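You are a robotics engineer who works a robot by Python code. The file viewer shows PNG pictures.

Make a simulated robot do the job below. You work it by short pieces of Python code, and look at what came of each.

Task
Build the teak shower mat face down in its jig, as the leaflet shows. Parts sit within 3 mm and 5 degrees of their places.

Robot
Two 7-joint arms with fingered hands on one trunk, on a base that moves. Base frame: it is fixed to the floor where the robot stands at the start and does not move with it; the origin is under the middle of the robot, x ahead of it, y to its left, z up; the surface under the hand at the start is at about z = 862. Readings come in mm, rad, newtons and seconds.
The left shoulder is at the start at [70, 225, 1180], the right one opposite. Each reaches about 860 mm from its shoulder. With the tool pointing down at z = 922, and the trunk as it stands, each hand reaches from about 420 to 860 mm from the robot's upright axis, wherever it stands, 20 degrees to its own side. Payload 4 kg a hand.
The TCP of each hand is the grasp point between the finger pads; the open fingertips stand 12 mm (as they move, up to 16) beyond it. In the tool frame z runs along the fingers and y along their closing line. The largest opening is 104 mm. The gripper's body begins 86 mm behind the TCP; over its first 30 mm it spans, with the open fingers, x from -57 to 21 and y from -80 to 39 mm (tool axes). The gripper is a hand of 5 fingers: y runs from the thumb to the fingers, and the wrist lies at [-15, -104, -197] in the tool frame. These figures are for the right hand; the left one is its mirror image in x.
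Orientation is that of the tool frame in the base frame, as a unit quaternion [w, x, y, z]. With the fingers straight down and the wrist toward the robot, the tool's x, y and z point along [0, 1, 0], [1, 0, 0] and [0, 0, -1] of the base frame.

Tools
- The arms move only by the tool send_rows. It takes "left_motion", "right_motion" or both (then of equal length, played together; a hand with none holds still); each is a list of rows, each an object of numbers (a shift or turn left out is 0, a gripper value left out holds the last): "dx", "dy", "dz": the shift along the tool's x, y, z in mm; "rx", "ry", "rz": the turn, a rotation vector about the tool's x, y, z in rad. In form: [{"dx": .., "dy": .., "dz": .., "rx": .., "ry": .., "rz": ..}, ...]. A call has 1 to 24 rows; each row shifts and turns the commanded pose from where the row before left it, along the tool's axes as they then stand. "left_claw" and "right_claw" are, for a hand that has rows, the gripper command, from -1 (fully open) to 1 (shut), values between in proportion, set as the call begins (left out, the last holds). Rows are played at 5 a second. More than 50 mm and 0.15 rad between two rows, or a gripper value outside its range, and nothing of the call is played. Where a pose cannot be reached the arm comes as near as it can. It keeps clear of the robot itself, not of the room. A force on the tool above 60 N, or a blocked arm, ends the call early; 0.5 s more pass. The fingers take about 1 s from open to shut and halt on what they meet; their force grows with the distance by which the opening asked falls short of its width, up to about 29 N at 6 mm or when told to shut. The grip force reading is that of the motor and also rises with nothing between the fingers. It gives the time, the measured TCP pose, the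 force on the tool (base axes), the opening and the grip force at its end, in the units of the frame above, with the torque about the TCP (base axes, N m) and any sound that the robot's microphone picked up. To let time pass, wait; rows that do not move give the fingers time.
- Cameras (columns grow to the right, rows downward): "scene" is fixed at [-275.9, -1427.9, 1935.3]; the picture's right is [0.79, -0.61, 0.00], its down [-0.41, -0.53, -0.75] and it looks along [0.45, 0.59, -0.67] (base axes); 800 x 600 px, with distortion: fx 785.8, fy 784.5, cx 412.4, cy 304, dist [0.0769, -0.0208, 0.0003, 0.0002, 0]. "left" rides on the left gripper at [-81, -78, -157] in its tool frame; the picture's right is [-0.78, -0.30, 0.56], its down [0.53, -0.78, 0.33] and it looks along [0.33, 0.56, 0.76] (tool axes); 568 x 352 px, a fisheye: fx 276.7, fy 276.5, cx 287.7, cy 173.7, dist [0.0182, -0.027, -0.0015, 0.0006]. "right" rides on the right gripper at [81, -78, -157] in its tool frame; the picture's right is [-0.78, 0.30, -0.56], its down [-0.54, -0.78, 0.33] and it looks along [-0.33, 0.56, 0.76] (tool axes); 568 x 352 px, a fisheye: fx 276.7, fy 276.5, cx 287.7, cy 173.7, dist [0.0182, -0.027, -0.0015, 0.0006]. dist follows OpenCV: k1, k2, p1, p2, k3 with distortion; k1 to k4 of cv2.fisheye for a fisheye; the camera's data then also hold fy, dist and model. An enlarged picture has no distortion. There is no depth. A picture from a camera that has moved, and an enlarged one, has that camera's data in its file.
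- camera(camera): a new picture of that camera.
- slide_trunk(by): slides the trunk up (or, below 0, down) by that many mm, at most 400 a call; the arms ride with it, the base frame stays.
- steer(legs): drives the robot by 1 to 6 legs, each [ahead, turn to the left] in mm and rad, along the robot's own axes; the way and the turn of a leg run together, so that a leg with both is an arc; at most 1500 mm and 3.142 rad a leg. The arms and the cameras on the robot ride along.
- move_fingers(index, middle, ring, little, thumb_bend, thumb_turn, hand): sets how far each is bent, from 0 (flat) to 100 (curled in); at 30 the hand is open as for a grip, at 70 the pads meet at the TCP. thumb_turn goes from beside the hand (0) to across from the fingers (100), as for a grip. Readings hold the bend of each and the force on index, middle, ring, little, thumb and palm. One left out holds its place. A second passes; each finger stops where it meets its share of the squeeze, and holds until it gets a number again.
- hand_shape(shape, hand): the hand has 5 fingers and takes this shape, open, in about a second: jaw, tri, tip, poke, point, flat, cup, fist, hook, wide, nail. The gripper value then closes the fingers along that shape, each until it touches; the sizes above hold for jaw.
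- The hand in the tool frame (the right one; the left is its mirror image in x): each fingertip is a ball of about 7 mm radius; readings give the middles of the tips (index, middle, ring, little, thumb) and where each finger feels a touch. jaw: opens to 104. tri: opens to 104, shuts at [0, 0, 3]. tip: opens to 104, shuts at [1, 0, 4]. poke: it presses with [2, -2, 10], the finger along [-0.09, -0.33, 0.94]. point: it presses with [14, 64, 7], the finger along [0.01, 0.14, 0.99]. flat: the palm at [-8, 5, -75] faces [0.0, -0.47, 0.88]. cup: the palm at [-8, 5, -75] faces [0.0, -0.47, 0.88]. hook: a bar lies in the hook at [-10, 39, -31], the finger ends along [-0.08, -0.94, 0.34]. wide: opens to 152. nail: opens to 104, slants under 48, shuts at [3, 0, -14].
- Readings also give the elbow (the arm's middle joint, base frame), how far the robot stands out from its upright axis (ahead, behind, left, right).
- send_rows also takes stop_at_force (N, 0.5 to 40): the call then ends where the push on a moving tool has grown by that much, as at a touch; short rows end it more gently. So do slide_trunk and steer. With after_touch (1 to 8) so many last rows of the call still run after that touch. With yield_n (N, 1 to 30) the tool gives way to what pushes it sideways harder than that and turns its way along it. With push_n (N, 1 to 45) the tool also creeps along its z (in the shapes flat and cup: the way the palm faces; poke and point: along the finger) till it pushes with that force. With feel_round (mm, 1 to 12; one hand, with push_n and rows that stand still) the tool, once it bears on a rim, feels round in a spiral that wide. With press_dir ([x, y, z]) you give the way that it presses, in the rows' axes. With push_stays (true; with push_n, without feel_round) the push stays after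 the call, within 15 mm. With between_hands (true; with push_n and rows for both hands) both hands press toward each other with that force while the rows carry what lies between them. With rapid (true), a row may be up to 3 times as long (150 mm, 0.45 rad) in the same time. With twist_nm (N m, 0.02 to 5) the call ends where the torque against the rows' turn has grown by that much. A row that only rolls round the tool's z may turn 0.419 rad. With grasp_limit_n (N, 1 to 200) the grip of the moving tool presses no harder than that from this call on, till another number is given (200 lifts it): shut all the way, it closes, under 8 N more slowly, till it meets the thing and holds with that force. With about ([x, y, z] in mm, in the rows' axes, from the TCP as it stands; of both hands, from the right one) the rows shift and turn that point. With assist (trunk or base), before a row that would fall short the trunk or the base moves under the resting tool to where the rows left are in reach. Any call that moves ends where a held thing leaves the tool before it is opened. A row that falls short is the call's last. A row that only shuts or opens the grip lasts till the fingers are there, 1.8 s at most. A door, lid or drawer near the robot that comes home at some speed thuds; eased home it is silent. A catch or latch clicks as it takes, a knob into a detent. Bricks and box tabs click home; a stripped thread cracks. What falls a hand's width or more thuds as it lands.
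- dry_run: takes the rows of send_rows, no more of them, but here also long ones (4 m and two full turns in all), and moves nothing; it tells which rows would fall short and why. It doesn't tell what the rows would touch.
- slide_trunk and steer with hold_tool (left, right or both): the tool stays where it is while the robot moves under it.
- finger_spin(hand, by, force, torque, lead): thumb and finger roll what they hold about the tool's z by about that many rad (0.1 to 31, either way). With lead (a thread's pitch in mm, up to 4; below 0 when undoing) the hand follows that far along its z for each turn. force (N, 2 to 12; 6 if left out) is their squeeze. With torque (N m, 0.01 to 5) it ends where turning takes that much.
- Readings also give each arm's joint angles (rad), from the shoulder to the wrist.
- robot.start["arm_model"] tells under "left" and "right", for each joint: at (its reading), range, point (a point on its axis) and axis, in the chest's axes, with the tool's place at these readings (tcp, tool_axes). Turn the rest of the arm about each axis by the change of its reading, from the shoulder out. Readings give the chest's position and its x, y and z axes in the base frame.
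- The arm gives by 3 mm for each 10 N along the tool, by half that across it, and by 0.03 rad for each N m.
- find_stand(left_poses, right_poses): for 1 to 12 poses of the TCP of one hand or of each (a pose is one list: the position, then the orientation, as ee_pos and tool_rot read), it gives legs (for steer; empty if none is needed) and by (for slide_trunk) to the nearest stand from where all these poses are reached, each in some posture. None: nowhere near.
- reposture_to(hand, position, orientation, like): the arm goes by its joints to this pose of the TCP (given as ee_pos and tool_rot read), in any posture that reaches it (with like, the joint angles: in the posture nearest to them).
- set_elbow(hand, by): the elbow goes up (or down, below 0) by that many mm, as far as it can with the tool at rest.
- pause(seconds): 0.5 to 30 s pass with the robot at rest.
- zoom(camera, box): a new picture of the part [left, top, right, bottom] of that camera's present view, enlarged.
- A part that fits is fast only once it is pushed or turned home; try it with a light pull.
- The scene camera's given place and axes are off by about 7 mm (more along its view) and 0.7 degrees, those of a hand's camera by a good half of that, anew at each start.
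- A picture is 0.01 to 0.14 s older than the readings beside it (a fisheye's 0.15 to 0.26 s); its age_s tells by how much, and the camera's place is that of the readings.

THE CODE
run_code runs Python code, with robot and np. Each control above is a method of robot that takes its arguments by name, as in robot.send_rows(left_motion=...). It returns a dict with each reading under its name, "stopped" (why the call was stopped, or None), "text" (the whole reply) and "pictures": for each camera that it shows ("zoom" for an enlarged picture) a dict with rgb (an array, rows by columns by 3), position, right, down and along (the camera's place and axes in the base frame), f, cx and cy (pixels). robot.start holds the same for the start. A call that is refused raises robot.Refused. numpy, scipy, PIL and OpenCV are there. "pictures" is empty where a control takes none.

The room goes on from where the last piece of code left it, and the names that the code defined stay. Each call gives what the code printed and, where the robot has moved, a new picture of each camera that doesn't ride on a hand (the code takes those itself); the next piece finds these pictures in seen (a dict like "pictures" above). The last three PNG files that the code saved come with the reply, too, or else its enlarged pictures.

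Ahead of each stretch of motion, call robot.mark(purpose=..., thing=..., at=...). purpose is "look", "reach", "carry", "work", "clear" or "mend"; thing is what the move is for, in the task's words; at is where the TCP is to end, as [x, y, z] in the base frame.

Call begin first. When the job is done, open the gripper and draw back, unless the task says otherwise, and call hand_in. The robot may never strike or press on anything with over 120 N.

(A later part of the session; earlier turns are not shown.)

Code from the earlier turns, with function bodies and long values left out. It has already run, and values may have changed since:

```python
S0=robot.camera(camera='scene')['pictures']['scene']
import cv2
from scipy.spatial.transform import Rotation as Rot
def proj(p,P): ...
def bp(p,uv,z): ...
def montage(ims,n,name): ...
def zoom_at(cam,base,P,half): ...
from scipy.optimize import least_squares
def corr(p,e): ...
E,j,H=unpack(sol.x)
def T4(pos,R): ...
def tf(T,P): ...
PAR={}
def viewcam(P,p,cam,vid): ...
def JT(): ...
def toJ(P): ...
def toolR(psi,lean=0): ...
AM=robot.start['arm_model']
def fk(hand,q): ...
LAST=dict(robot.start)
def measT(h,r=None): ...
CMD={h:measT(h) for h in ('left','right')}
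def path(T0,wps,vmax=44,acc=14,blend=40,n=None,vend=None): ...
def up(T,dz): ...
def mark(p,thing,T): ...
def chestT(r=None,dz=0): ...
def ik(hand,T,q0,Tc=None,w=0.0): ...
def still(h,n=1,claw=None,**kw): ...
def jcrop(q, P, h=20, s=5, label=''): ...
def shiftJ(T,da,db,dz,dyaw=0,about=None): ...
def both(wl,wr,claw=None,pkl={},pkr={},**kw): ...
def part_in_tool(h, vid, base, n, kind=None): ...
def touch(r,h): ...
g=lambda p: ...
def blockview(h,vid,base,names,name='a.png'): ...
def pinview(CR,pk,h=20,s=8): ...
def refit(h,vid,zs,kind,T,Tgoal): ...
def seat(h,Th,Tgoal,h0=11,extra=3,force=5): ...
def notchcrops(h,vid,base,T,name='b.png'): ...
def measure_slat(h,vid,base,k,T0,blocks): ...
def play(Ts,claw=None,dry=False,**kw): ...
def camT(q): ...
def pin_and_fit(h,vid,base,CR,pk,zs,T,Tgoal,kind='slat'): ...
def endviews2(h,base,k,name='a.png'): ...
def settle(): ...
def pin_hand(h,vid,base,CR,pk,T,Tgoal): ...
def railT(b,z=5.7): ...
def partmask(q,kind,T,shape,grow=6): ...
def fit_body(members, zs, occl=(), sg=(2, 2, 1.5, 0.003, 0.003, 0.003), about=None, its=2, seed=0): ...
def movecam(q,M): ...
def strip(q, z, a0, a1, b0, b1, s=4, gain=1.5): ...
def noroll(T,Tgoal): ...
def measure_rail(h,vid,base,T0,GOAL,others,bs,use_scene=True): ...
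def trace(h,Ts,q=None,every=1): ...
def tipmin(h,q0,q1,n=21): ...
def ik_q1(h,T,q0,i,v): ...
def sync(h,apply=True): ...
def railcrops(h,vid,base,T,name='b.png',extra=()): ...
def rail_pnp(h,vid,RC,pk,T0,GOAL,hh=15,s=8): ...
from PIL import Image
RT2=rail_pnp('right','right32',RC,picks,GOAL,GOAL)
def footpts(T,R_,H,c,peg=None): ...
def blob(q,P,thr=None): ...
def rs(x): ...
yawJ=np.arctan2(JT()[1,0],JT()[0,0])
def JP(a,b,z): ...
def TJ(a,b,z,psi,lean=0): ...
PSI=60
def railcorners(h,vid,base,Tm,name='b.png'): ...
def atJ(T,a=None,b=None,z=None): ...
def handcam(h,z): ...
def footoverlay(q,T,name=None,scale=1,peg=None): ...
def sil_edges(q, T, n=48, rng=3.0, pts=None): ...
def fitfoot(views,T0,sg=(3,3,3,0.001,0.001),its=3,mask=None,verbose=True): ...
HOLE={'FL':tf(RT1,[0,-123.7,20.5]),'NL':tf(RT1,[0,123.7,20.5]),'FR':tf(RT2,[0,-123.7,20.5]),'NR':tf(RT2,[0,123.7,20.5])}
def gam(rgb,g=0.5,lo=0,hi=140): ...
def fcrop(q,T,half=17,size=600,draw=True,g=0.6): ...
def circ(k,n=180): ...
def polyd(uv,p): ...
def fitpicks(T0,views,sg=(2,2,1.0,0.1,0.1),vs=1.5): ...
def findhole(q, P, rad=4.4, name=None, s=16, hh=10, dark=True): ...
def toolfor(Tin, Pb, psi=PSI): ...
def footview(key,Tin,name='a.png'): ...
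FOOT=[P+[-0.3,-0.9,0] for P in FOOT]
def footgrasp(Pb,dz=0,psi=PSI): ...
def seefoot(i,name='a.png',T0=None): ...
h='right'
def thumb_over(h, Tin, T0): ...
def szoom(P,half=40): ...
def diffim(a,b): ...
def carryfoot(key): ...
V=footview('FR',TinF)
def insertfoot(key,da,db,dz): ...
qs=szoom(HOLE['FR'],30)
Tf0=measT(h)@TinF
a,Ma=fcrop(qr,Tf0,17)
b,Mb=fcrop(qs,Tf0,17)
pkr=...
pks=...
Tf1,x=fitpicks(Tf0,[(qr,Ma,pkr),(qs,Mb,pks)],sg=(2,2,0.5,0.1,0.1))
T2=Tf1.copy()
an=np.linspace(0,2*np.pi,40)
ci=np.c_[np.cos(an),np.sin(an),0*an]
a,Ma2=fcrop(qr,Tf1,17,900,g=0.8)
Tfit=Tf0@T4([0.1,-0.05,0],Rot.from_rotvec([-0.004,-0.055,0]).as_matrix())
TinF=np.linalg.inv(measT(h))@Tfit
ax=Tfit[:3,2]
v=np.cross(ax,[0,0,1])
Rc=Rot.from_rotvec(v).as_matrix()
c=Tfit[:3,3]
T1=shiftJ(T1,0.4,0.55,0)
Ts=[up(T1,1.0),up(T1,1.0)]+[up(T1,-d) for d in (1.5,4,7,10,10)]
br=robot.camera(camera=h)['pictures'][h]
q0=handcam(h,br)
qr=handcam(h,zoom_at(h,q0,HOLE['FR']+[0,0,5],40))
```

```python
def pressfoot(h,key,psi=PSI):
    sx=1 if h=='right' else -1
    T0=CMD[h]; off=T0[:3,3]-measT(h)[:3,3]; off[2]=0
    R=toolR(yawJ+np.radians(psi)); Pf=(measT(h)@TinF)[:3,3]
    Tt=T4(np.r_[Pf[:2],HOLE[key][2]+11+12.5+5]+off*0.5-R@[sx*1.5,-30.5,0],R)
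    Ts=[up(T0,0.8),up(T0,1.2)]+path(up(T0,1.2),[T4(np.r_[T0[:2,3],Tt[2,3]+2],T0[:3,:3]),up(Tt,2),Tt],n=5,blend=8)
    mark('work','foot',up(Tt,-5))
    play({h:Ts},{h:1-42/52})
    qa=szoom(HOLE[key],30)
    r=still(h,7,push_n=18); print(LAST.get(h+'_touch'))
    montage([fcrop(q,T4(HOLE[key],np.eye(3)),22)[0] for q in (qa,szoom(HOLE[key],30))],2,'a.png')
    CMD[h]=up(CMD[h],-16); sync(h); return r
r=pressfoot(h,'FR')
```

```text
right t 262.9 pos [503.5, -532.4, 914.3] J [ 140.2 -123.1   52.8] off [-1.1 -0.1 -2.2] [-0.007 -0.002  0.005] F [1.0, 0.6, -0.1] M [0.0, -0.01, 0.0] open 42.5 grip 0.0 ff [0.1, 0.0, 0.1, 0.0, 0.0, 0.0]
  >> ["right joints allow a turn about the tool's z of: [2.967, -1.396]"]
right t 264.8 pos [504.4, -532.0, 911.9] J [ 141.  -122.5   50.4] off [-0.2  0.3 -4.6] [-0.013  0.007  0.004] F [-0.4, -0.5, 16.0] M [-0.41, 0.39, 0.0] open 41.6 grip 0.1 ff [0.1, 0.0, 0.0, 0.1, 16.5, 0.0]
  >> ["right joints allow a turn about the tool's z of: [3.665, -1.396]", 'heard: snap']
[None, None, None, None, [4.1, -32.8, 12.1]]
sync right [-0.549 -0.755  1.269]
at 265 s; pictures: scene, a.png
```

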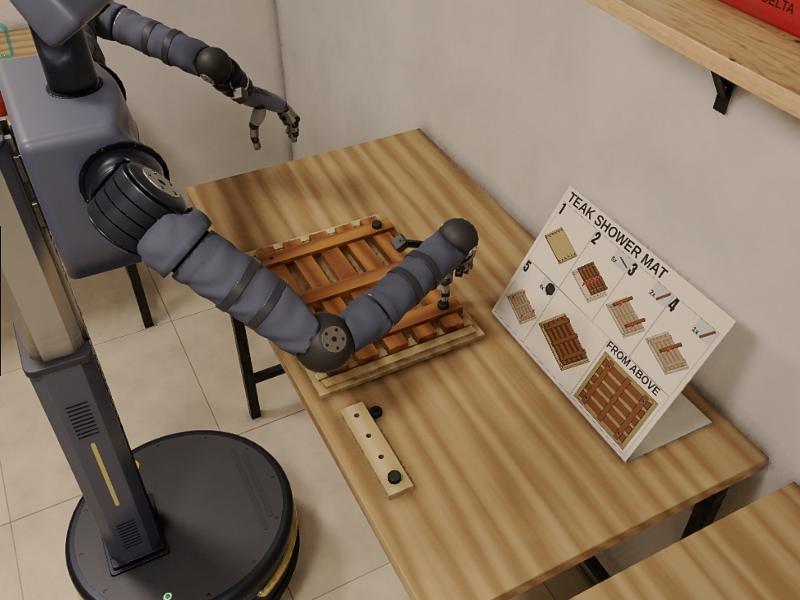

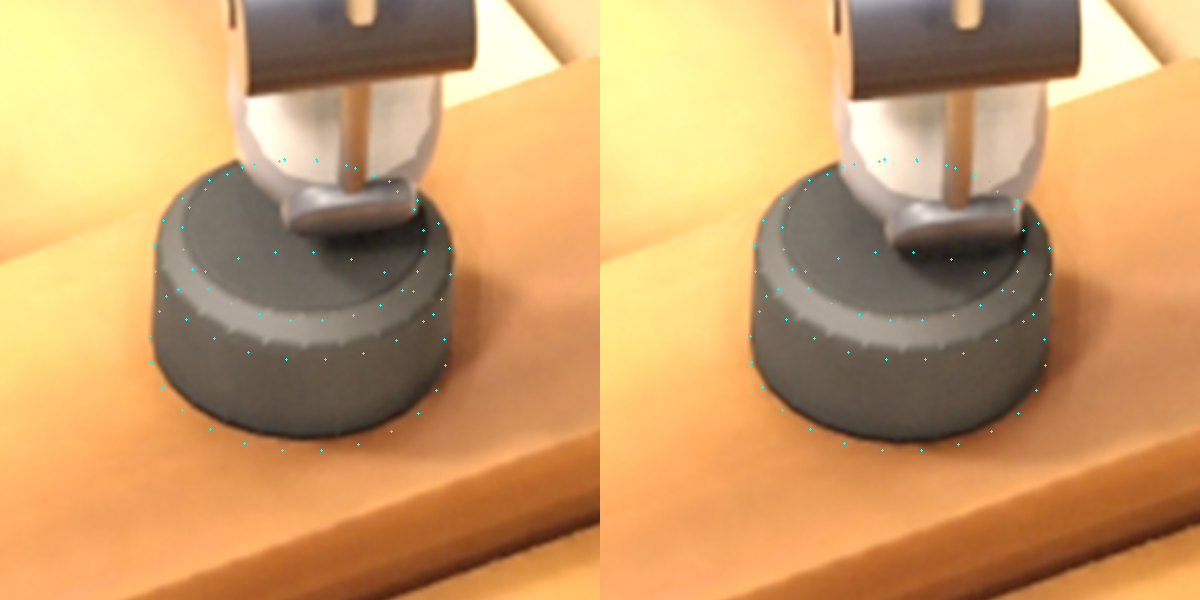

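```python
T0=CMD[h]
qs=szoom(FOOT[3],40); Tfs=fitfoot([qs],T4(FOOT[3],np.eye(3)),sg=(3,3,0.01,0.001,0.001)); FOOT[3]=Tfs[:3,3]+[0.3,0.3,0]
HF=footgrasp(FOOT[3],33)
Ts=path(T0,[atJ(T0,z=105),up(HF,50),HF],vmax=42,blend=45); Ts=Ts+[Ts[-1]]*2; print(len(Ts))
q=trace(h,Ts,every=4)
assert q[1]<1.3
mark('reach','foot',footgrasp(FOOT[3]))
r=play({h:Ts},{h:1-38/52})
Tf,pin=seefoot(3)
print(LAST['right_joint angles'])
```

```text
foot fit [-0.694 -0.983 -0.    -0.     0.   ] median res 0.06
19
[ 0.69  0.57 -0.6   1.36  1.21 -1.22 -0.74] 0.0 [-193. -315.  213.]
[ 0.61  0.78 -0.49  1.6   1.33 -1.32 -0.68] 0.0 [-233. -370.  234.]
[ 0.11  1.15 -0.14  1.76  1.65 -1.21 -0.91] 0.0 [-353. -444.  286.]
[-0.5   1.05  0.6   1.68  1.74 -1.44 -1.26] 0.0 [-447. -436.  279.]
[-0.53  0.98  0.6   1.53  1.71 -1.45 -1.46] 0.0 [-461. -424.  263.]
[-0.53  0.98  0.6   1.53  1.71 -1.45 -1.46] 0.0 [-461. -424.  263.]
right t 268.8 pos [175.0, -812.8, 909.6] J [-137.7 -453.7   48.1] off [ 0.7 -0.7  0.6] [0.    0.    0.004] F [-0.2, 0.0, -0.8] M [0.0, 0.0, 0.0] open 38.1 grip 0.1 ff [0.0, 0.0, 0.0, 0.1, 0.1, 0.1]
  >> ["right joints allow a turn about the tool's z of: [5.76, -2.094]"]
foot fit [-0.958 -0.791 -0.001 -0.     0.   ] median res 0.05
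foot in tool [ 1.267 -1.132 46.601] tips [[9.1, 26.4, 4.5], [-9.2, 25.7, 3.9], [-25.2, -7.1, -56.3], [-35.7, -7.3, -61.9], [0.3, -27.5, 2.7]]
[-0.613, 1.047, 0.59, 1.536, 1.796, -1.372, -1.475]
at 269 s; pictures: scene, a.png
```

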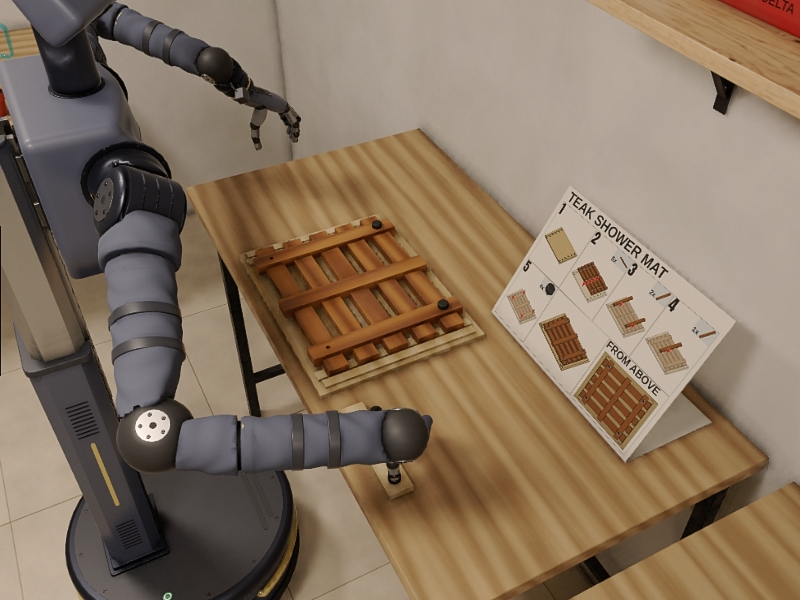

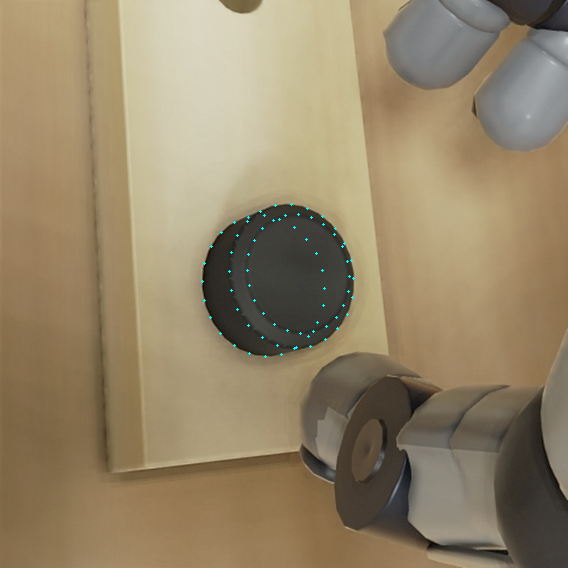

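```python
G0=CMD[h]@T4(pin-[-0.4,-0.2,13.6],np.eye(3))
r=play({h:path(CMD[h],[G0],n=5)+[G0]})
Tf,pin=seefoot(3,T0=Tf)
if np.abs(pin[:2]-[-0.2,-0.4]).max()<1.5 and abs(pin[2]-13.4)<1.0 and r['right_contact_force'][2]<3:
    r=still(h,9,claw=1)
    print(LAST['right_fingertips'],LAST.get('right_touch'))
    br=robot.camera(camera='right')['pictures']['right']; q0=handcam('right',br)
    z=zoom_at('right',q0,tf(measT(h),[0,0,8]),40); qr=handcam('right',z)
    a,Ma=fcrop(qr,Tf); Image.fromarray(a).save('b.png')
```

```text
right t 270.1 pos [172.9, -813.3, 876.2] J [-139.7 -454.5   14.7] off [ 0.5 -1.6  0.2] [0.    0.    0.004] F [0.0, 0.2, 0.1] M [-0.03, 0.01, 0.03] open 38.2 grip 0.0 ff [0.1, 0.0, 0.0, 0.1, 0.4, 0.2]
  >> ["right joints allow a turn about the tool's z of: [5.76, -1.92]"]
foot fit [-0.179 -0.51  -0.001 -0.     0.   ] median res 0.10
foot in tool [-0.227  0.076 13.202] tips [[9.1, 26.4, 4.5], [-9.2, 25.7, 3.9], [-25.2, -7.1, -56.3], [-35.7, -7.3, -61.9], [0.3, -27.5, 2.7]]
right t 273.2 pos [172.9, -813.2, 876.5] J [-139.7 -454.4   15. ] off [ 0.5 -1.5  0.5] [0.    0.    0.004] F [-0.1, -0.6, 0.1] M [-0.02, -0.01, -0.01] open 15.1 grip 7.5 ff [2.6, 3.8, 0.0, 0.0, 6.6, 0.0]
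  >> ["right joints allow a turn about the tool's z of: [5.76, -1.92]"]
[[8.8, 14.1, 4.0], [-8.8, 14.6, 4.3], [-24.8, -5.0, -64.8], [-36.7, -6.1, -70.0], [1.0, -16.2, 2.6]] [[6.2, 10.0, 4.5], [-6.6, 10.2, 2.2], None, None, [0.3, -9.1, 3.1]]
at 273 s; pictures: scene, a.png, b.png
```

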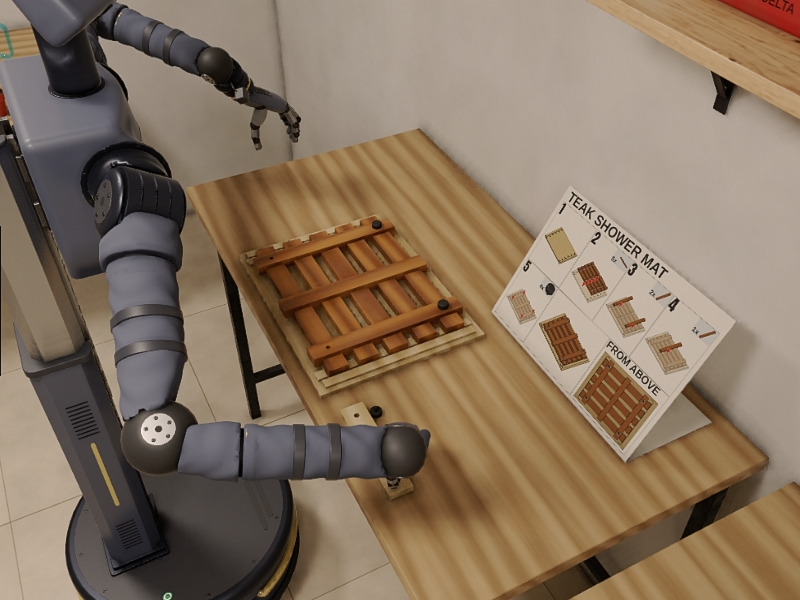

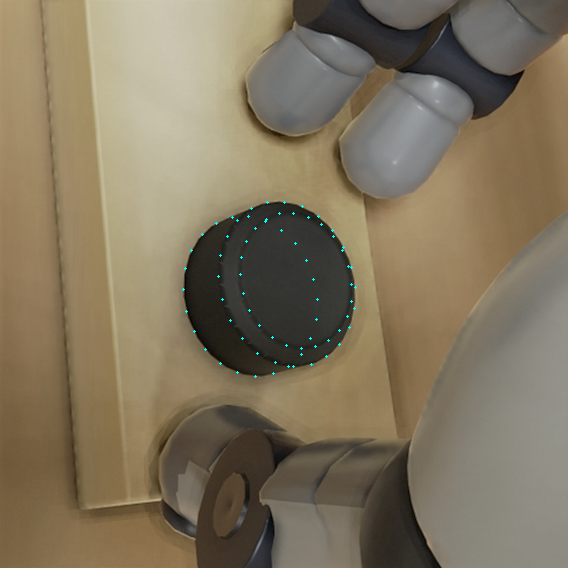

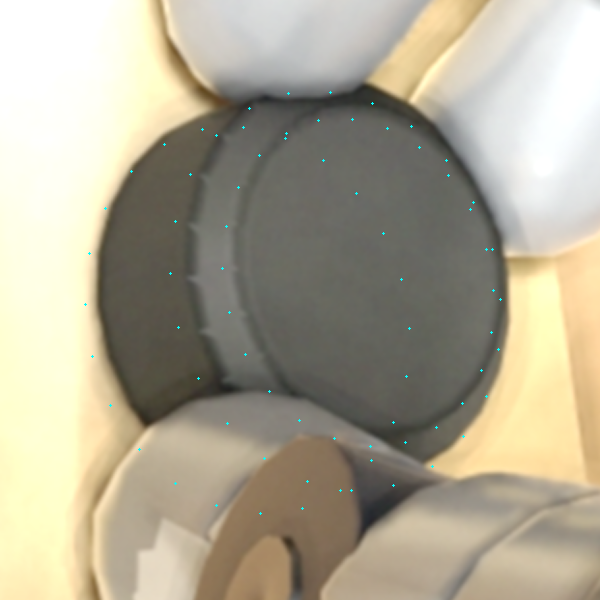

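```python
FR,FH,FC=10.9,11.6,1.8
qs=szoom(HOLE['FR'],30); Tse=fitfoot([qs],T4(V['Qs'],np.eye(3)),sg=(2,2,0.01,0.001,0.001))
Tg=fitfoot([qr],Tf,sg=(2,2,0.01,0.001,0.001))
montage([fcrop(qs,Tse,15)[0],fcrop(qr,Tg,15)[0]],2,'c.png')
pin=(np.linalg.inv(measT(h))@Tg)[:3,3]; print(pin)
TinF=T4(pin,np.diag([1,-1,-1.]))
r=carryfoot('NR')
V=footview('NR',TinF)
```

```text
foot fit [ 0.025 -0.309 -0.    -0.     0.   ] median res 0.11
foot fit [ 0.219  0.499 -0.    -0.     0.   ] median res 0.08
[-0.143  0.523 13.502]
code135:26: RuntimeWarning: invalid value encountered in divide
  R0=toolR(yawJ+np.radians(psi)); ax=R0@Tin[:3,2]; v=np.cross(ax,[0,0,1]); R=Rot.from_rotvec(v/np.linalg.norm(v)*np.arcsin(np.linalg.norm(v))).as_matrix()@R0
numpy/linalg/_linalg.py:2431: RuntimeWarning: invalid value encountered in det
  r = _umath_linalg.det(a, signature=signature)
Traceback (most recent call last):
  File "code166", line 8, in <module>
    r=carryfoot('NR')
  File "code158", line 5, in carryfoot
    Ts=[up(R0,d) for d in (4,11,20)]+path(up(R0,20),[atJ(R0,z=90),up(TH,20),TH],vmax=44,acc=20,vend=14,blend=35); Ts=Ts+[Ts[-1]]*2
                                     ~~~~^^^^^^^^^^^^^^^^^^^^^^^^^^^^^^^^^^^^^^^^^^^^^^^^^^^^^^^^^^^^^^^^^^^^^^^
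  File "code20", line 18, in path
    u,pos,sl=dense(T0,wps,blend); L=u[-1]
             ~~~~~^^^^^^^^^^^^^^
  File "code20", line 8, in dense
    Ts=[T0]+list(wps); P=np.array([T[:3,3] for T in Ts]); Rs=Rot.from_matrix([T[:3,:3] for T in Ts])
                                                             ~~~~~~~~~~~~~~~^^^^^^^^^^^^^^^^^^^^^^^^
numpy.linalg.LinAlgError: SVD did not converge
at 273 s; pictures: c.png
```

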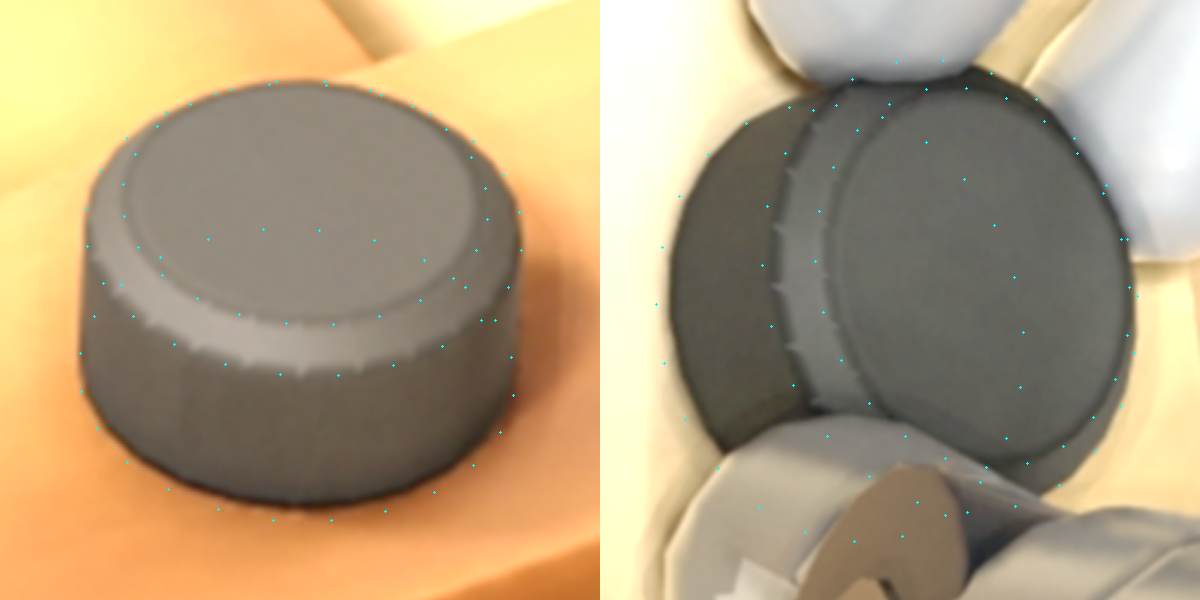

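```python
def toolfor(Tin,Pb,psi=PSI):
    R0=toolR(yawJ+np.radians(psi)); ax=R0@Tin[:3,2]; v=np.cross(ax,[0,0,1]); s=np.linalg.norm(v)
    R=Rot.from_rotvec(v*(np.arcsin(s)/s if s>1e-9 else 1)).as_matrix()@R0
    return T4(np.asarray(Pb)-R@Tin[:3,3],R)
_,Ms=fcrop(qs,Tse,15); _,Mr=fcrop(qr,Tg,15)
pks={0:[(80,350),(88,400),(130,452),(200,490),(300,507),(400,490),(470,452),(510,400),(518,365)],1:[(105,280),(150,322),(220,355),(300,369),(380,360),(450,335),(500,290)],2:[(125,200),(150,265),(220,308),(300,322),(380,310),(450,265),(477,200),(450,130),(380,92),(300,82),(220,95),(155,135)],'s':[(87,220),(84,290),(522,250),(520,320),(505,180),(100,175)]}
pkr={0:[(70,270),(76,215),(105,160),(150,118),(200,93),(78,345),(100,410),(122,448)],1:[(179,260),(184,205),(200,145),(225,108),(184,320),(205,395)],2:[(229,250),(236,190),(270,130),(238,335),(275,405),(410,457),(470,440),(510,385),(524,320)],'s':[(372,66),(410,82),(450,120),(490,170),(525,235),(534,300),(530,370),(500,440),(445,490)]}
def res_view(q,M,pk,T,dims):
    R_,hb,rt,H=dims; a=np.linspace(0,2*np.pi,180); sc=M[0,0]*q['f']/np.linalg.norm(T[:3,3]-q['position'])
    C_=[proj(q,tf(T,np.c_[r*np.cos(a),r*np.sin(a),z+0*a]))@M[:,:2].T+M[:,2] for r,z in ((R_,0),(R_,hb),(rt,H))]; r=[]
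    for k,ps in pk.items():
        if k=='s': al=np.concatenate(C_); hl=al[cv2.convexHull(al.astype(np.float32),returnPoints=False)[:,0]]; uv=np.r_[hl,hl[:1]]
        else: uv=C_[k]
        r+=[polyd(uv,np.array(p,float))/sc for p in ps]
    return np.array(r)
s1=least_squares(lambda x:res_view(qs,Ms,pks,T4(Tse[:3,3]+[x[4],x[5],0],np.eye(3)),x[:4]),[10.9,9.3,9,11,0,0]); print(s1.x,s1.fun.std())
s2=least_squares(lambda x:res_view(qr,Mr,pkr,T4(Tg[:3,3]+[x[4],x[5],0],np.eye(3)),x[:4]),[10.9,9.3,9,11,0,0]); print(s2.x,s2.fun.std())
s3=least_squares(lambda x:res_view(qr,Mr,pkr,T4(Tg[:3,3]+[x[0],x[1],0],Rot.from_rotvec([x[2],x[3],0]).as_matrix()),s1.x[:4]),[0,0,0,0.]); print(s3.x,s3.fun.std())
print(toJ(Tse[:3,3]+[s1.x[4],s1.x[5],0]),toJ(V['Qs']))
```

```text
[10.866  9.287  8.901 10.763  0.641  0.775] 0.1351636049980127
[10.681  9.402  8.858 11.139  0.59   0.118] 0.2504939208775339
[0.365 0.324 0.036 0.039] 0.17932734127415875
[ 124.475 -148.133   26.499] [ 123.895 -148.702   26.499]
at 273 s; pictures: none, as the robot has not moved
```

```python
FR,FH,FC=10.8,11.0,1.7
Tg2=T4(Tg[:3,3]+[0.5,0.2,0],Rot.from_rotvec([0.012,0.013,0]).as_matrix())
TinF=np.linalg.inv(measT(h))@Tg2; print(TinF)
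r=carryfoot('NR')
V=footview('NR',TinF)
```

```text
[[-0.774  0.633 -0.018 -0.404]
 [ 0.633  0.774 -0.001  0.995]
 [ 0.013 -0.012 -1.    13.502]
 [ 0.     0.     0.     1.   ]]
right t 276.9 pos [237.6, -516.4, 933.6] J [-124.7 -151.    72.1] off [-0.3 -1.   0.7] [ 0.    -0.002  0.001] F [0.6, 0.5, 0.4] M [0.02, -0.02, -0.03] open 14.5 grip 8.0 ff [3.2, 4.1, 0.0, 0.1, 6.9, 0.0]
  >> ["right joints allow a turn about the tool's z of: [0.524, -4.014]"]
17 [[8.8, 13.2, 4.1], [-8.8, 14.6, 4.3], [-24.8, -5.0, -64.8], [-36.7, -6.1, -70.0], [1.0, -16.2, 2.6]]
hole r 4.4 score 0.23 shift [-0.56 -0.84]
hole r 4.3 score 0.27 shift [-0.47  0.19]
hole J [-124.066 -150.343   26.918] scene [-123.973 -149.311   26.918] foot J [-123.657 -150.49    58.616] axis [-0.002 -0.001  1.   ]
at 277 s; pictures: scene, a.png, b.png
```

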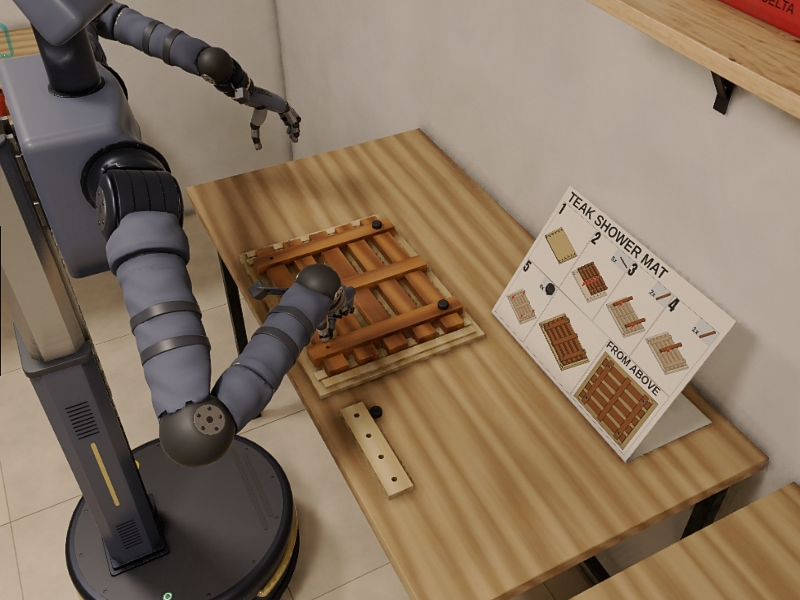

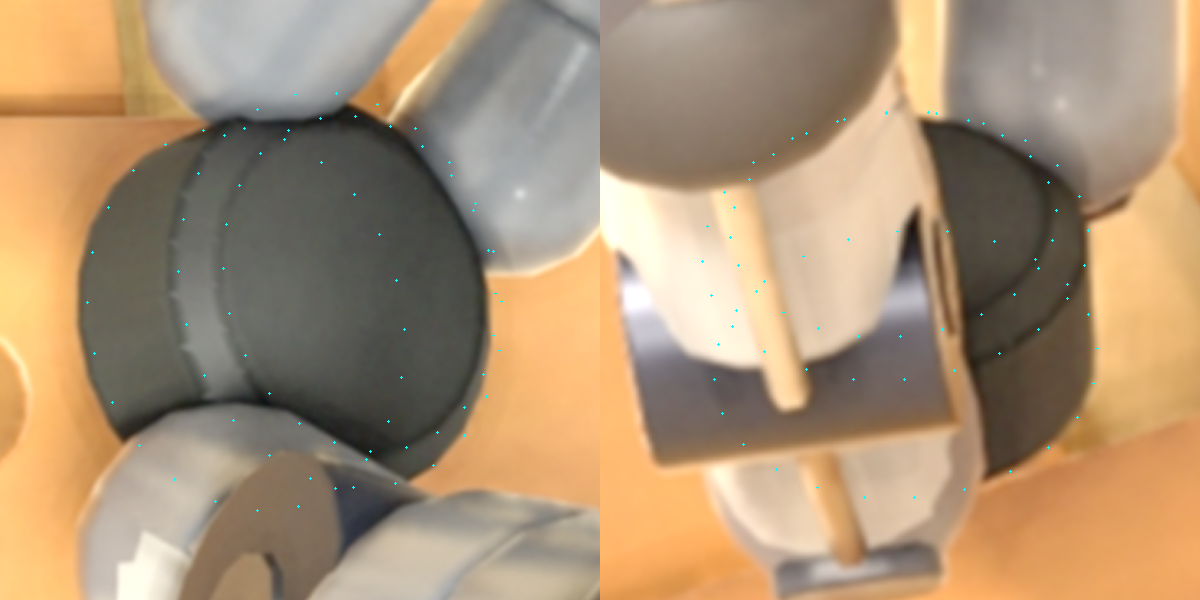

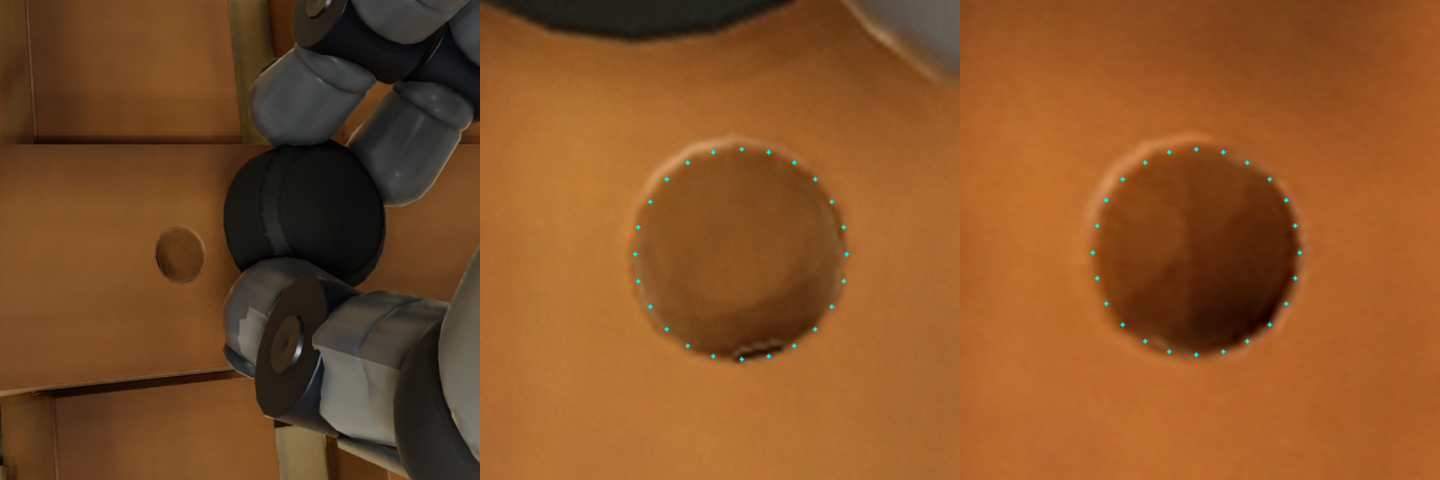

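```python
r=insertfoot('NR',0.85,0.65,31.0)
```

```text
right t 278.9 pos [238.4, -515.5, 908.3] J [-124.1 -150.    46.8] off [-0.5 -0.6  0. ] [-0.001  0.001  0.001] F [-0.7, 0.0, -1.1] M [0.0, 0.03, -0.01] open 14.6 grip 8.0 ff [2.6, 3.7, 0.0, 0.0, 7.0, 0.1]
STOPPED: stopped in row 7 (right hand): the force on the tool changed by as much as was asked; the commanded pose now lies on the row's line, as far along as the tool got
  >> ["right joints allow a turn about the tool's z of: [0.873, -4.014]", "stopped in row 7 (right hand): the force on the tool changed by as much as was asked; the commanded pose now lies on the row's line, as far along as the tool got"]
[-123.048 -149.493   33.313] [[8.5, 11.6, 3.2], [-9.3, 12.5, 3.0], [-24.8, -5.0, -64.8], [-36.7, -6.1, -70.0], [-0.8, -17.3, 2.7]] [[6.5, 7.8, 3.8], [-7.6, 7.8, 3.2], None, None, [-0.1, -11.0, 4.0]]
at 279 s; pictures: scene, a.png
```

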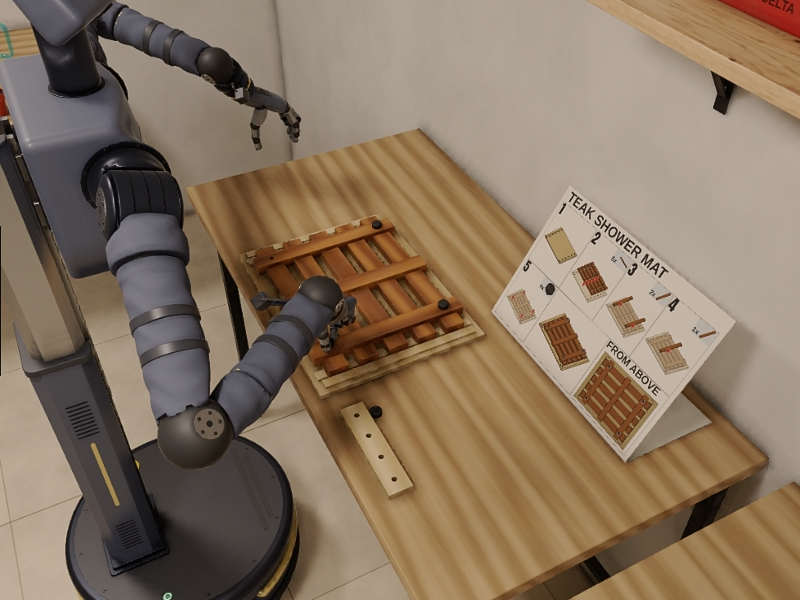

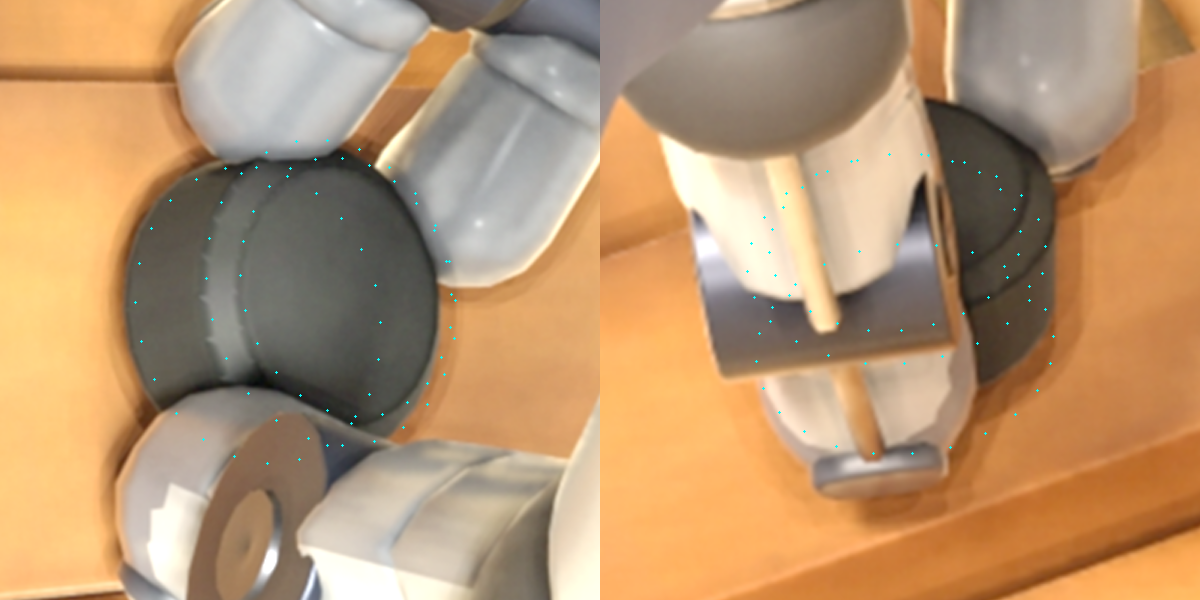

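```python
T1=shiftJ(CMD[h],-0.7,0,0)
Ts=[up(T1,-d) for d in (0.5,2.5,4.5,6,6)]
r=play({h:Ts},stop_at_force=6)
print(toJ((measT(h)@TinF)[:3,3]),LAST[h+'_fingertips'],LAST.get(h+'_touch'))
br=robot.camera(camera=h)['pictures'][h]; q0=handcam(h,br)
qr=handcam(h,zoom_at(h,q0,HOLE['NR']+[0,0,5],40))
montage([fcrop(qr,measT(h)@TinF,22)[0],fcrop(szoom(HOLE['NR'],30),T4(V['Qs'],np.eye(3)),22)[0]],2,'a.png')
```

```text
right t 280.1 pos [237.8, -515.6, 902.7] J [-124.7 -150.2   41.2] off [-0.4 -0.8  0.4] [ 0.    -0.002  0.001] F [-1.0, -0.4, 0.3] M [-0.02, 0.03, -0.02] open 15.9 grip 7.8 ff [3.4, 4.6, 0.0, 0.0, 7.9, 0.0]
  >> ["right joints allow a turn about the tool's z of: [2.094, -4.014]"]
[-123.592 -149.668   27.716] [[8.5, 13.6, 2.9], [-9.3, 12.5, 3.0], [-24.8, -5.0, -64.8], [-36.7, -6.1, -70.0], [0.6, -16.4, 3.7]] [[6.1, 9.9, 3.1], [-6.9, 9.5, 3.4], None, None, [-0.4, -11.0, 3.1]]
at 280 s; pictures: scene, a.png
```

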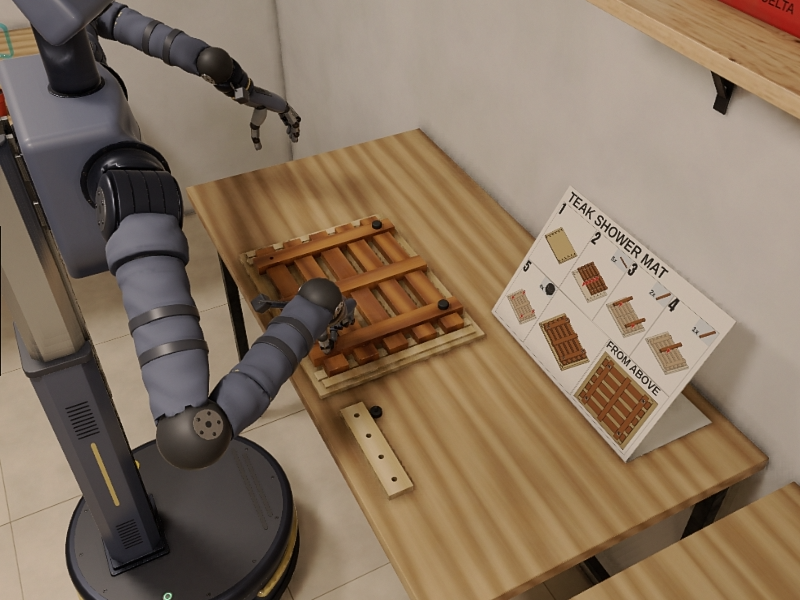

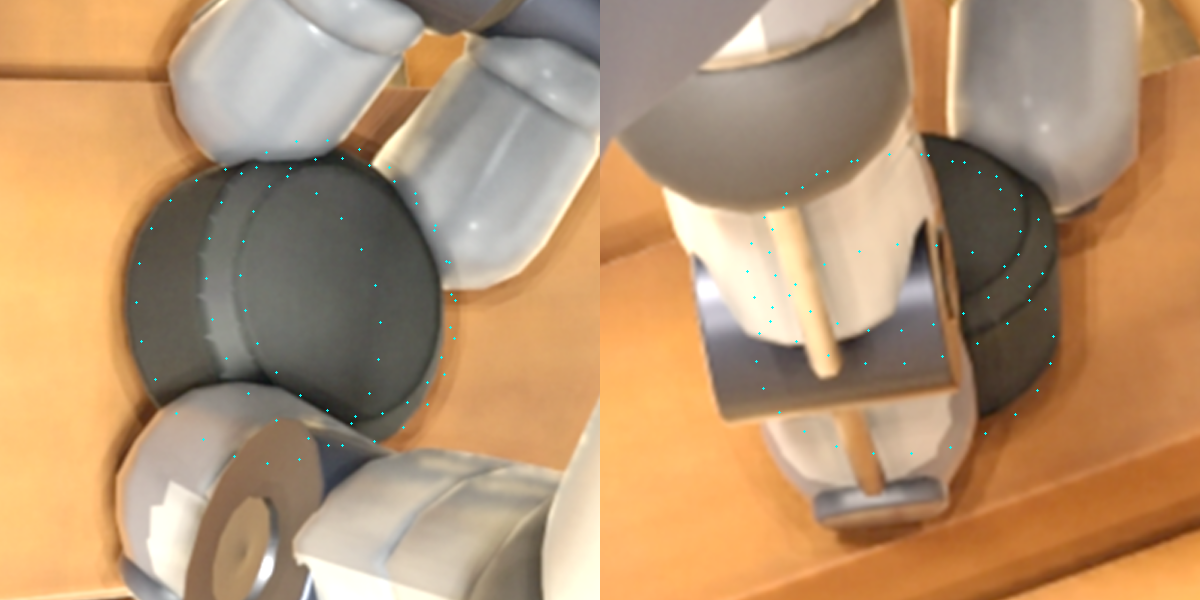

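```python
TinF[:2,3]+=[0.4,-0.7]
r=pressfoot(h,'NR')
```

```text
right t 282.9 pos [259.6, -492.1, 918.0] J [-107.  -123.4   56.5] off [0.7 0.5 1.1] [-0.002  0.001  0.005] F [-0.1, -0.1, 1.3] M [-0.03, 0.05, 0.03] open 42.3 grip 0.1 ff [0.0, 0.0, 0.1, 0.0, 0.0, 0.1]
  >> ["right joints allow a turn about the tool's z of: [2.269, -4.014]"]
right t 284.5 pos [259.5, -492.0, 912.7] J [-107.1 -123.4   51.2] off [ 0.6  0.6 -4.2] [-0.016  0.004  0.004] F [-1.0, -0.4, 18.4] M [-0.42, 0.42, 0.0] open 43.6 grip 0.1 ff [0.0, 0.1, 0.1, 0.0, 18.6, 0.0]
  >> ["right joints allow a turn about the tool's z of: [2.269, -4.014]", 'heard: snap']
[None, None, None, None, [3.6, -33.6, 10.8]]
sync right [0.017 0.212 2.05 ]
at 285 s; pictures: scene, a.png
```

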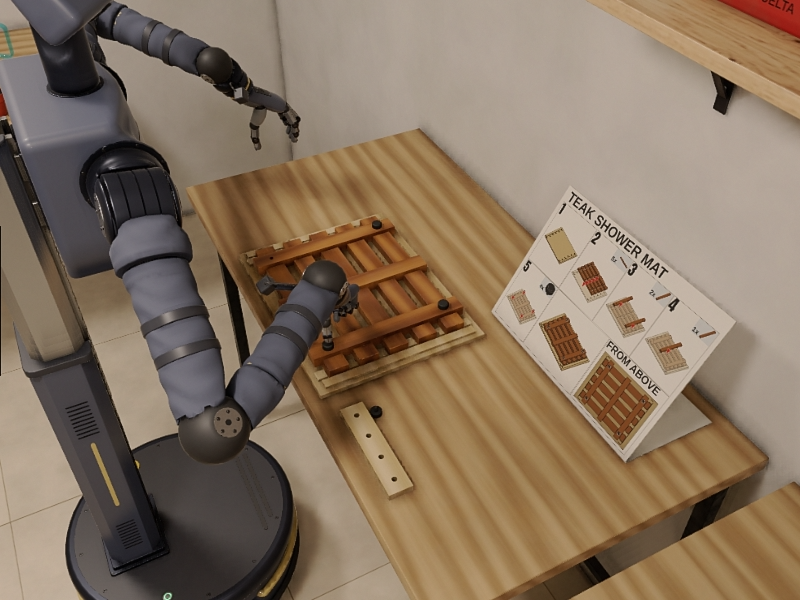

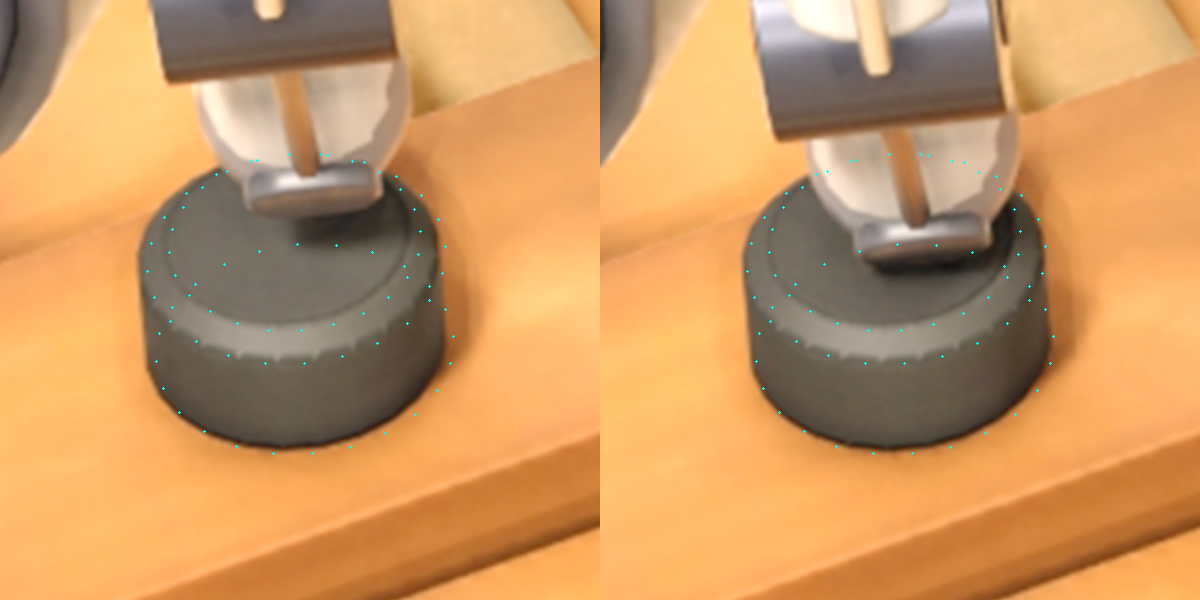

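```python
zs=robot.zoom(camera='scene',box=[346,389,406,434])['pictures']['zoom']; zs['cam']='scene'; qs=viewcam(PAR,zs,'scene','scene0')
Image.fromarray(gam(zs['rgb'],0.7,0,220)).save('a.png')
ZT=float(PAR['ZT'][0]); print(ZT)
Pd=bp(corr(S0,E['scene']),[376,411.5],ZT+8)
Td=fitfoot([qs],T4(np.r_[Pd[:2],ZT+10.8],np.diag([1,-1,-1.])),sg=(3,3,0.01,0.001,0.001)); print(toJ(Td[:3,3]))
montage([jcrop(qs,np.r_[Td[:2,3],863.0],30,8,'holder top'),jcrop(qs,Td[:3,3],30,8,'foot underside'),cv2.resize(fcrop(qs,Td,20)[0],(480,480))],3,'b.png')
```

```text
849.4389299871659
foot fit [ 0.148  0.351  0.    -0.     0.   ] median res 0.05
[-101.316 -307.153   -1.253]
at 285 s; pictures: a.png, b.png
```

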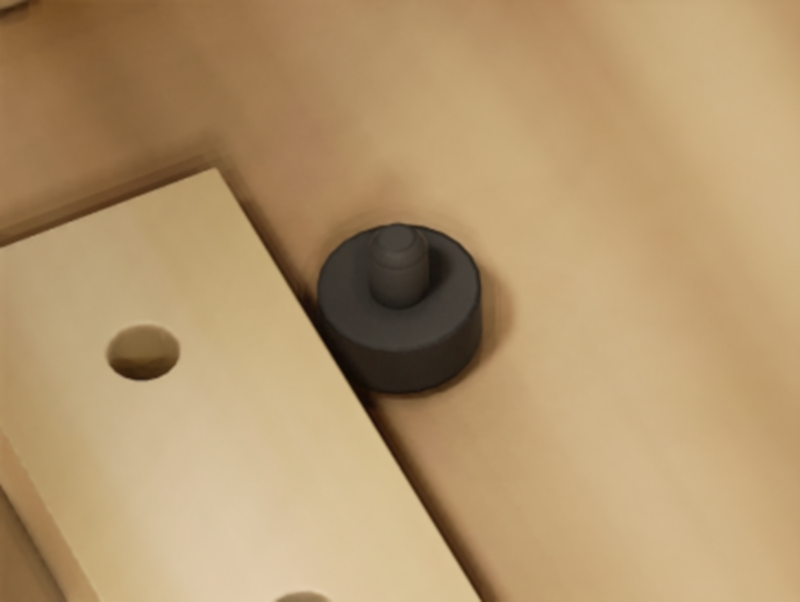

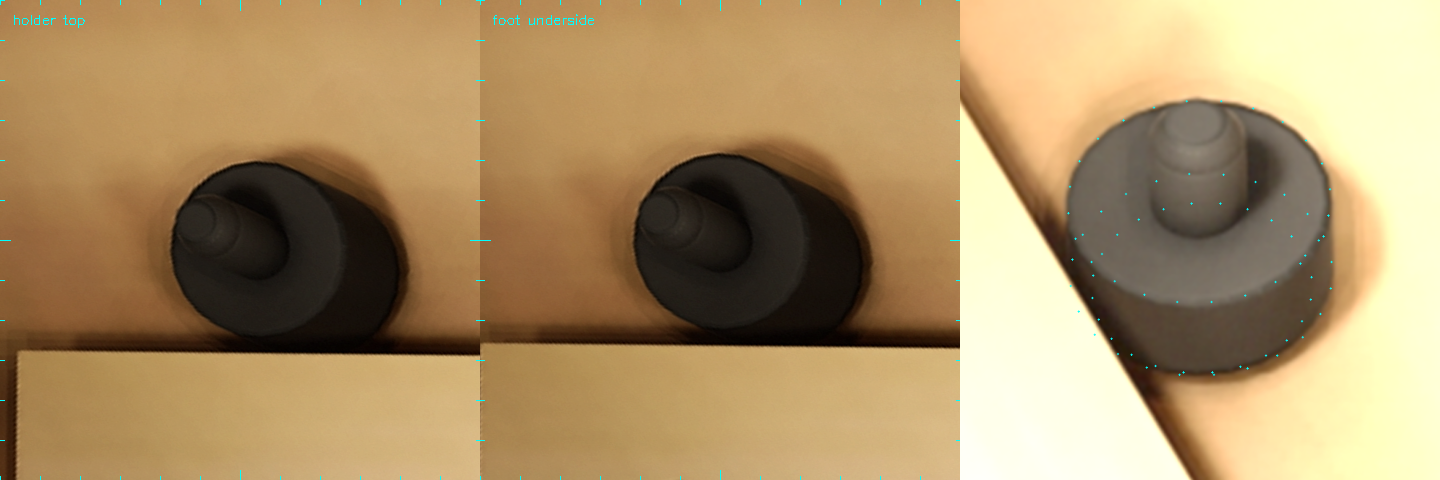

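```python
RJ=JT()[:3,:3]
def Rzy(z,y):
    z=np.array(z,float); z/=np.linalg.norm(z); y=np.array(y,float); y-=z*(y@z); y/=np.linalg.norm(y); return RJ@np.c_[np.cross(y,z),y,z]
def handover(P,alpha,phi,sgn,beta=0):
    al,be,ph=np.radians([alpha,beta,phi])
    u=np.array([np.sin(be)*np.cos(al),np.cos(be)*np.cos(al),np.sin(al)]); e1=np.array([1.,0,0]); e1-=u*(e1@u); e1/=np.linalg.norm(e1); e2=np.cross(e1,u)
    yR=np.cos(ph)*e1+np.sin(ph)*e2; ph2=ph+sgn*np.pi/2; yL=np.cos(ph2)*e1+np.sin(ph2)*e2
    return T4(JP(*(np.array(P)-6*u)),Rzy(u,yR)),T4(JP(*(np.array(P)+6*u)),Rzy(-u,yL))
lo,hi=np.array(AM['right']['range']).T
def bestik(hd,T,seeds):
    out=[]
    G=np.linalg.inv(chestT())@T
    for s in seeds:
        q,e,el=ik(hd,T,np.array(s,float))
        if e<1: out.append((np.minimum(q-lo,hi-q).min(),q,toJ(el)))
    return max(out,key=lambda o:o[0]) if out else None
SR=[[0,0.5,0,2,0,-0.5,0],[0,0.5,0,2,1.2,-0.5,-0.5],[0,0.5,0,2,-1,-0.8,0.5]]
print(np.round(fk('left',np.array(AM['left']['at']))[0][:3,3]),AM['left']['at'],AM['right']['at'])
SL=[[s[0],s[1],s[2],s[3],s[4],s[5],s[6]] for s in SR]
for alpha in (0,30):
    for phi,sgn in ((90,-1),(45,-1),(0,-1),(0,1),(-45,1)):
        TR,TL=handover((-30,40,190),alpha,phi,sgn)
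        a=bestik('right',TR,SR); b=bestik('left',TL,SL)
        print(alpha,phi,sgn,'R',None if a is None else (round(a[0],2),np.round(a[1],2),np.round(a[2])),'\n      L',None if b is None else (round(b[0],2),np.round(b[1],2),np.round(b[2])))
```

```text
[553. -82.   0.] [1.94709, 0.06074, -1.43274, 1.38719, -1.8579, 1.63764, -1.84289] [-0.2234, 1.08455, 1.00723, 2.25357, 1.37724, -1.82143, 0.26267]
0 90 -1 R (np.float64(0.74), array([ 0.34,  0.58, -0.77,  1.47, -0.13,  1.26,  1.06]), array([-277., -313.,  160.])) 
      L (np.float64(0.42), array([ 0.14,  0.62, -0.79,  2.1 ,  0.47, -0.14,  1.63]), array([-327.,  486.,  149.]))
0 45 -1 R (np.float64(0.72), array([ 0.04,  0.6 , -0.55,  1.79, -0.22,  0.71,  1.74]), array([-358., -321.,  144.])) 
      L (np.float64(0.19), array([-0.07, -0.21, -0.1 ,  2.22,  0.7 , -1.48,  1.38]), array([-384.,  235.,   99.]))
0 0 -1 R (np.float64(0.41), array([-0.21,  0.16, -0.05,  2.1 ,  1.44, -0.85,  0.42]), array([-434., -196.,  100.])) 
      L (np.float64(0.13), array([ 0.22, -0.06, -0.16,  2.06,  0.95, -1.87,  2.25]), array([-288.,  284.,  105.]))
0 0 1 R (np.float64(0.41), array([-0.21,  0.16, -0.05,  2.1 ,  1.44, -0.85,  0.42]), array([-434., -196.,  100.])) 
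      L (np.float64(0.85), array([ 0.39,  0.45, -0.87,  1.48, -0.15,  1.12,  0.98]), array([-252.,  435.,  145.]))
0 -45 1 R (np.float64(0.29), array([-0.05,  0.13, -0.01,  2.22,  1.03, -1.4 ,  1.47]), array([-381., -185.,   94.])) 
      L (np.float64(0.72), array([ 0.26,  0.59, -0.92,  1.79,  0.23,  0.56,  1.26]), array([-294.,  476.,  151.]))
30 90 -1 R (np.float64(0.3), array([ 0.29,  0.21, -0.64,  1.1 , -0.  ,  1.71,  1.03]), array([-276., -203.,  116.])) 
      L (np.float64(0.21), array([-0.  ,  0.07, -0.35,  2.31,  0.52, -1.19,  0.88]), array([-362.,  323.,   92.]))
30 45 -1 R (np.float64(0.79), array([ 0.1 ,  0.39, -0.71,  1.46,  0.21,  1.16,  1.52]), array([-338., -256.,  115.])) 
      L (np.float64(0.02), array([ 0.11, -0.38, -0.27,  2.29,  0.04, -1.91,  1.29]), array([-329.,  178.,  122.]))
30 0 -1 R (np.float64(0.41), array([-0.24,  0.01, -0.06,  1.81,  2.11, -0.88, -0.04]), array([-444., -145.,   97.])) 
      L (np.float64(0.02), array([ 0.66,  0.2 , -0.65,  2.05,  0.98, -1.99,  2.76]), array([-168.,  359.,  174.]))
30 0 1 R (np.float64(0.41), array([-0.24,  0.01, -0.06,  1.81,  2.11, -0.88, -0.04]), array([-444., -145.,   97.])) 
      L (np.float64(0.71), array([ 0.75,  0.75, -1.2 ,  1.8 , -0.28,  0.62,  1.24]), array([-200.,  515.,  240.]))
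30 -45 1 R (np.float64(0.55), array([-0.1 ,  0.51, -0.34,  1.96,  1.93, -0.67,  1.03]), array([-396., -298.,  130.])) 
      L (np.float64(0.42), array([ 0.63,  0.83, -1.18,  2.09,  0.07, -0.03,  1.47]), array([-233.,  535.,  234.]))
at 285 s; pictures: none, as the robot has not moved
```

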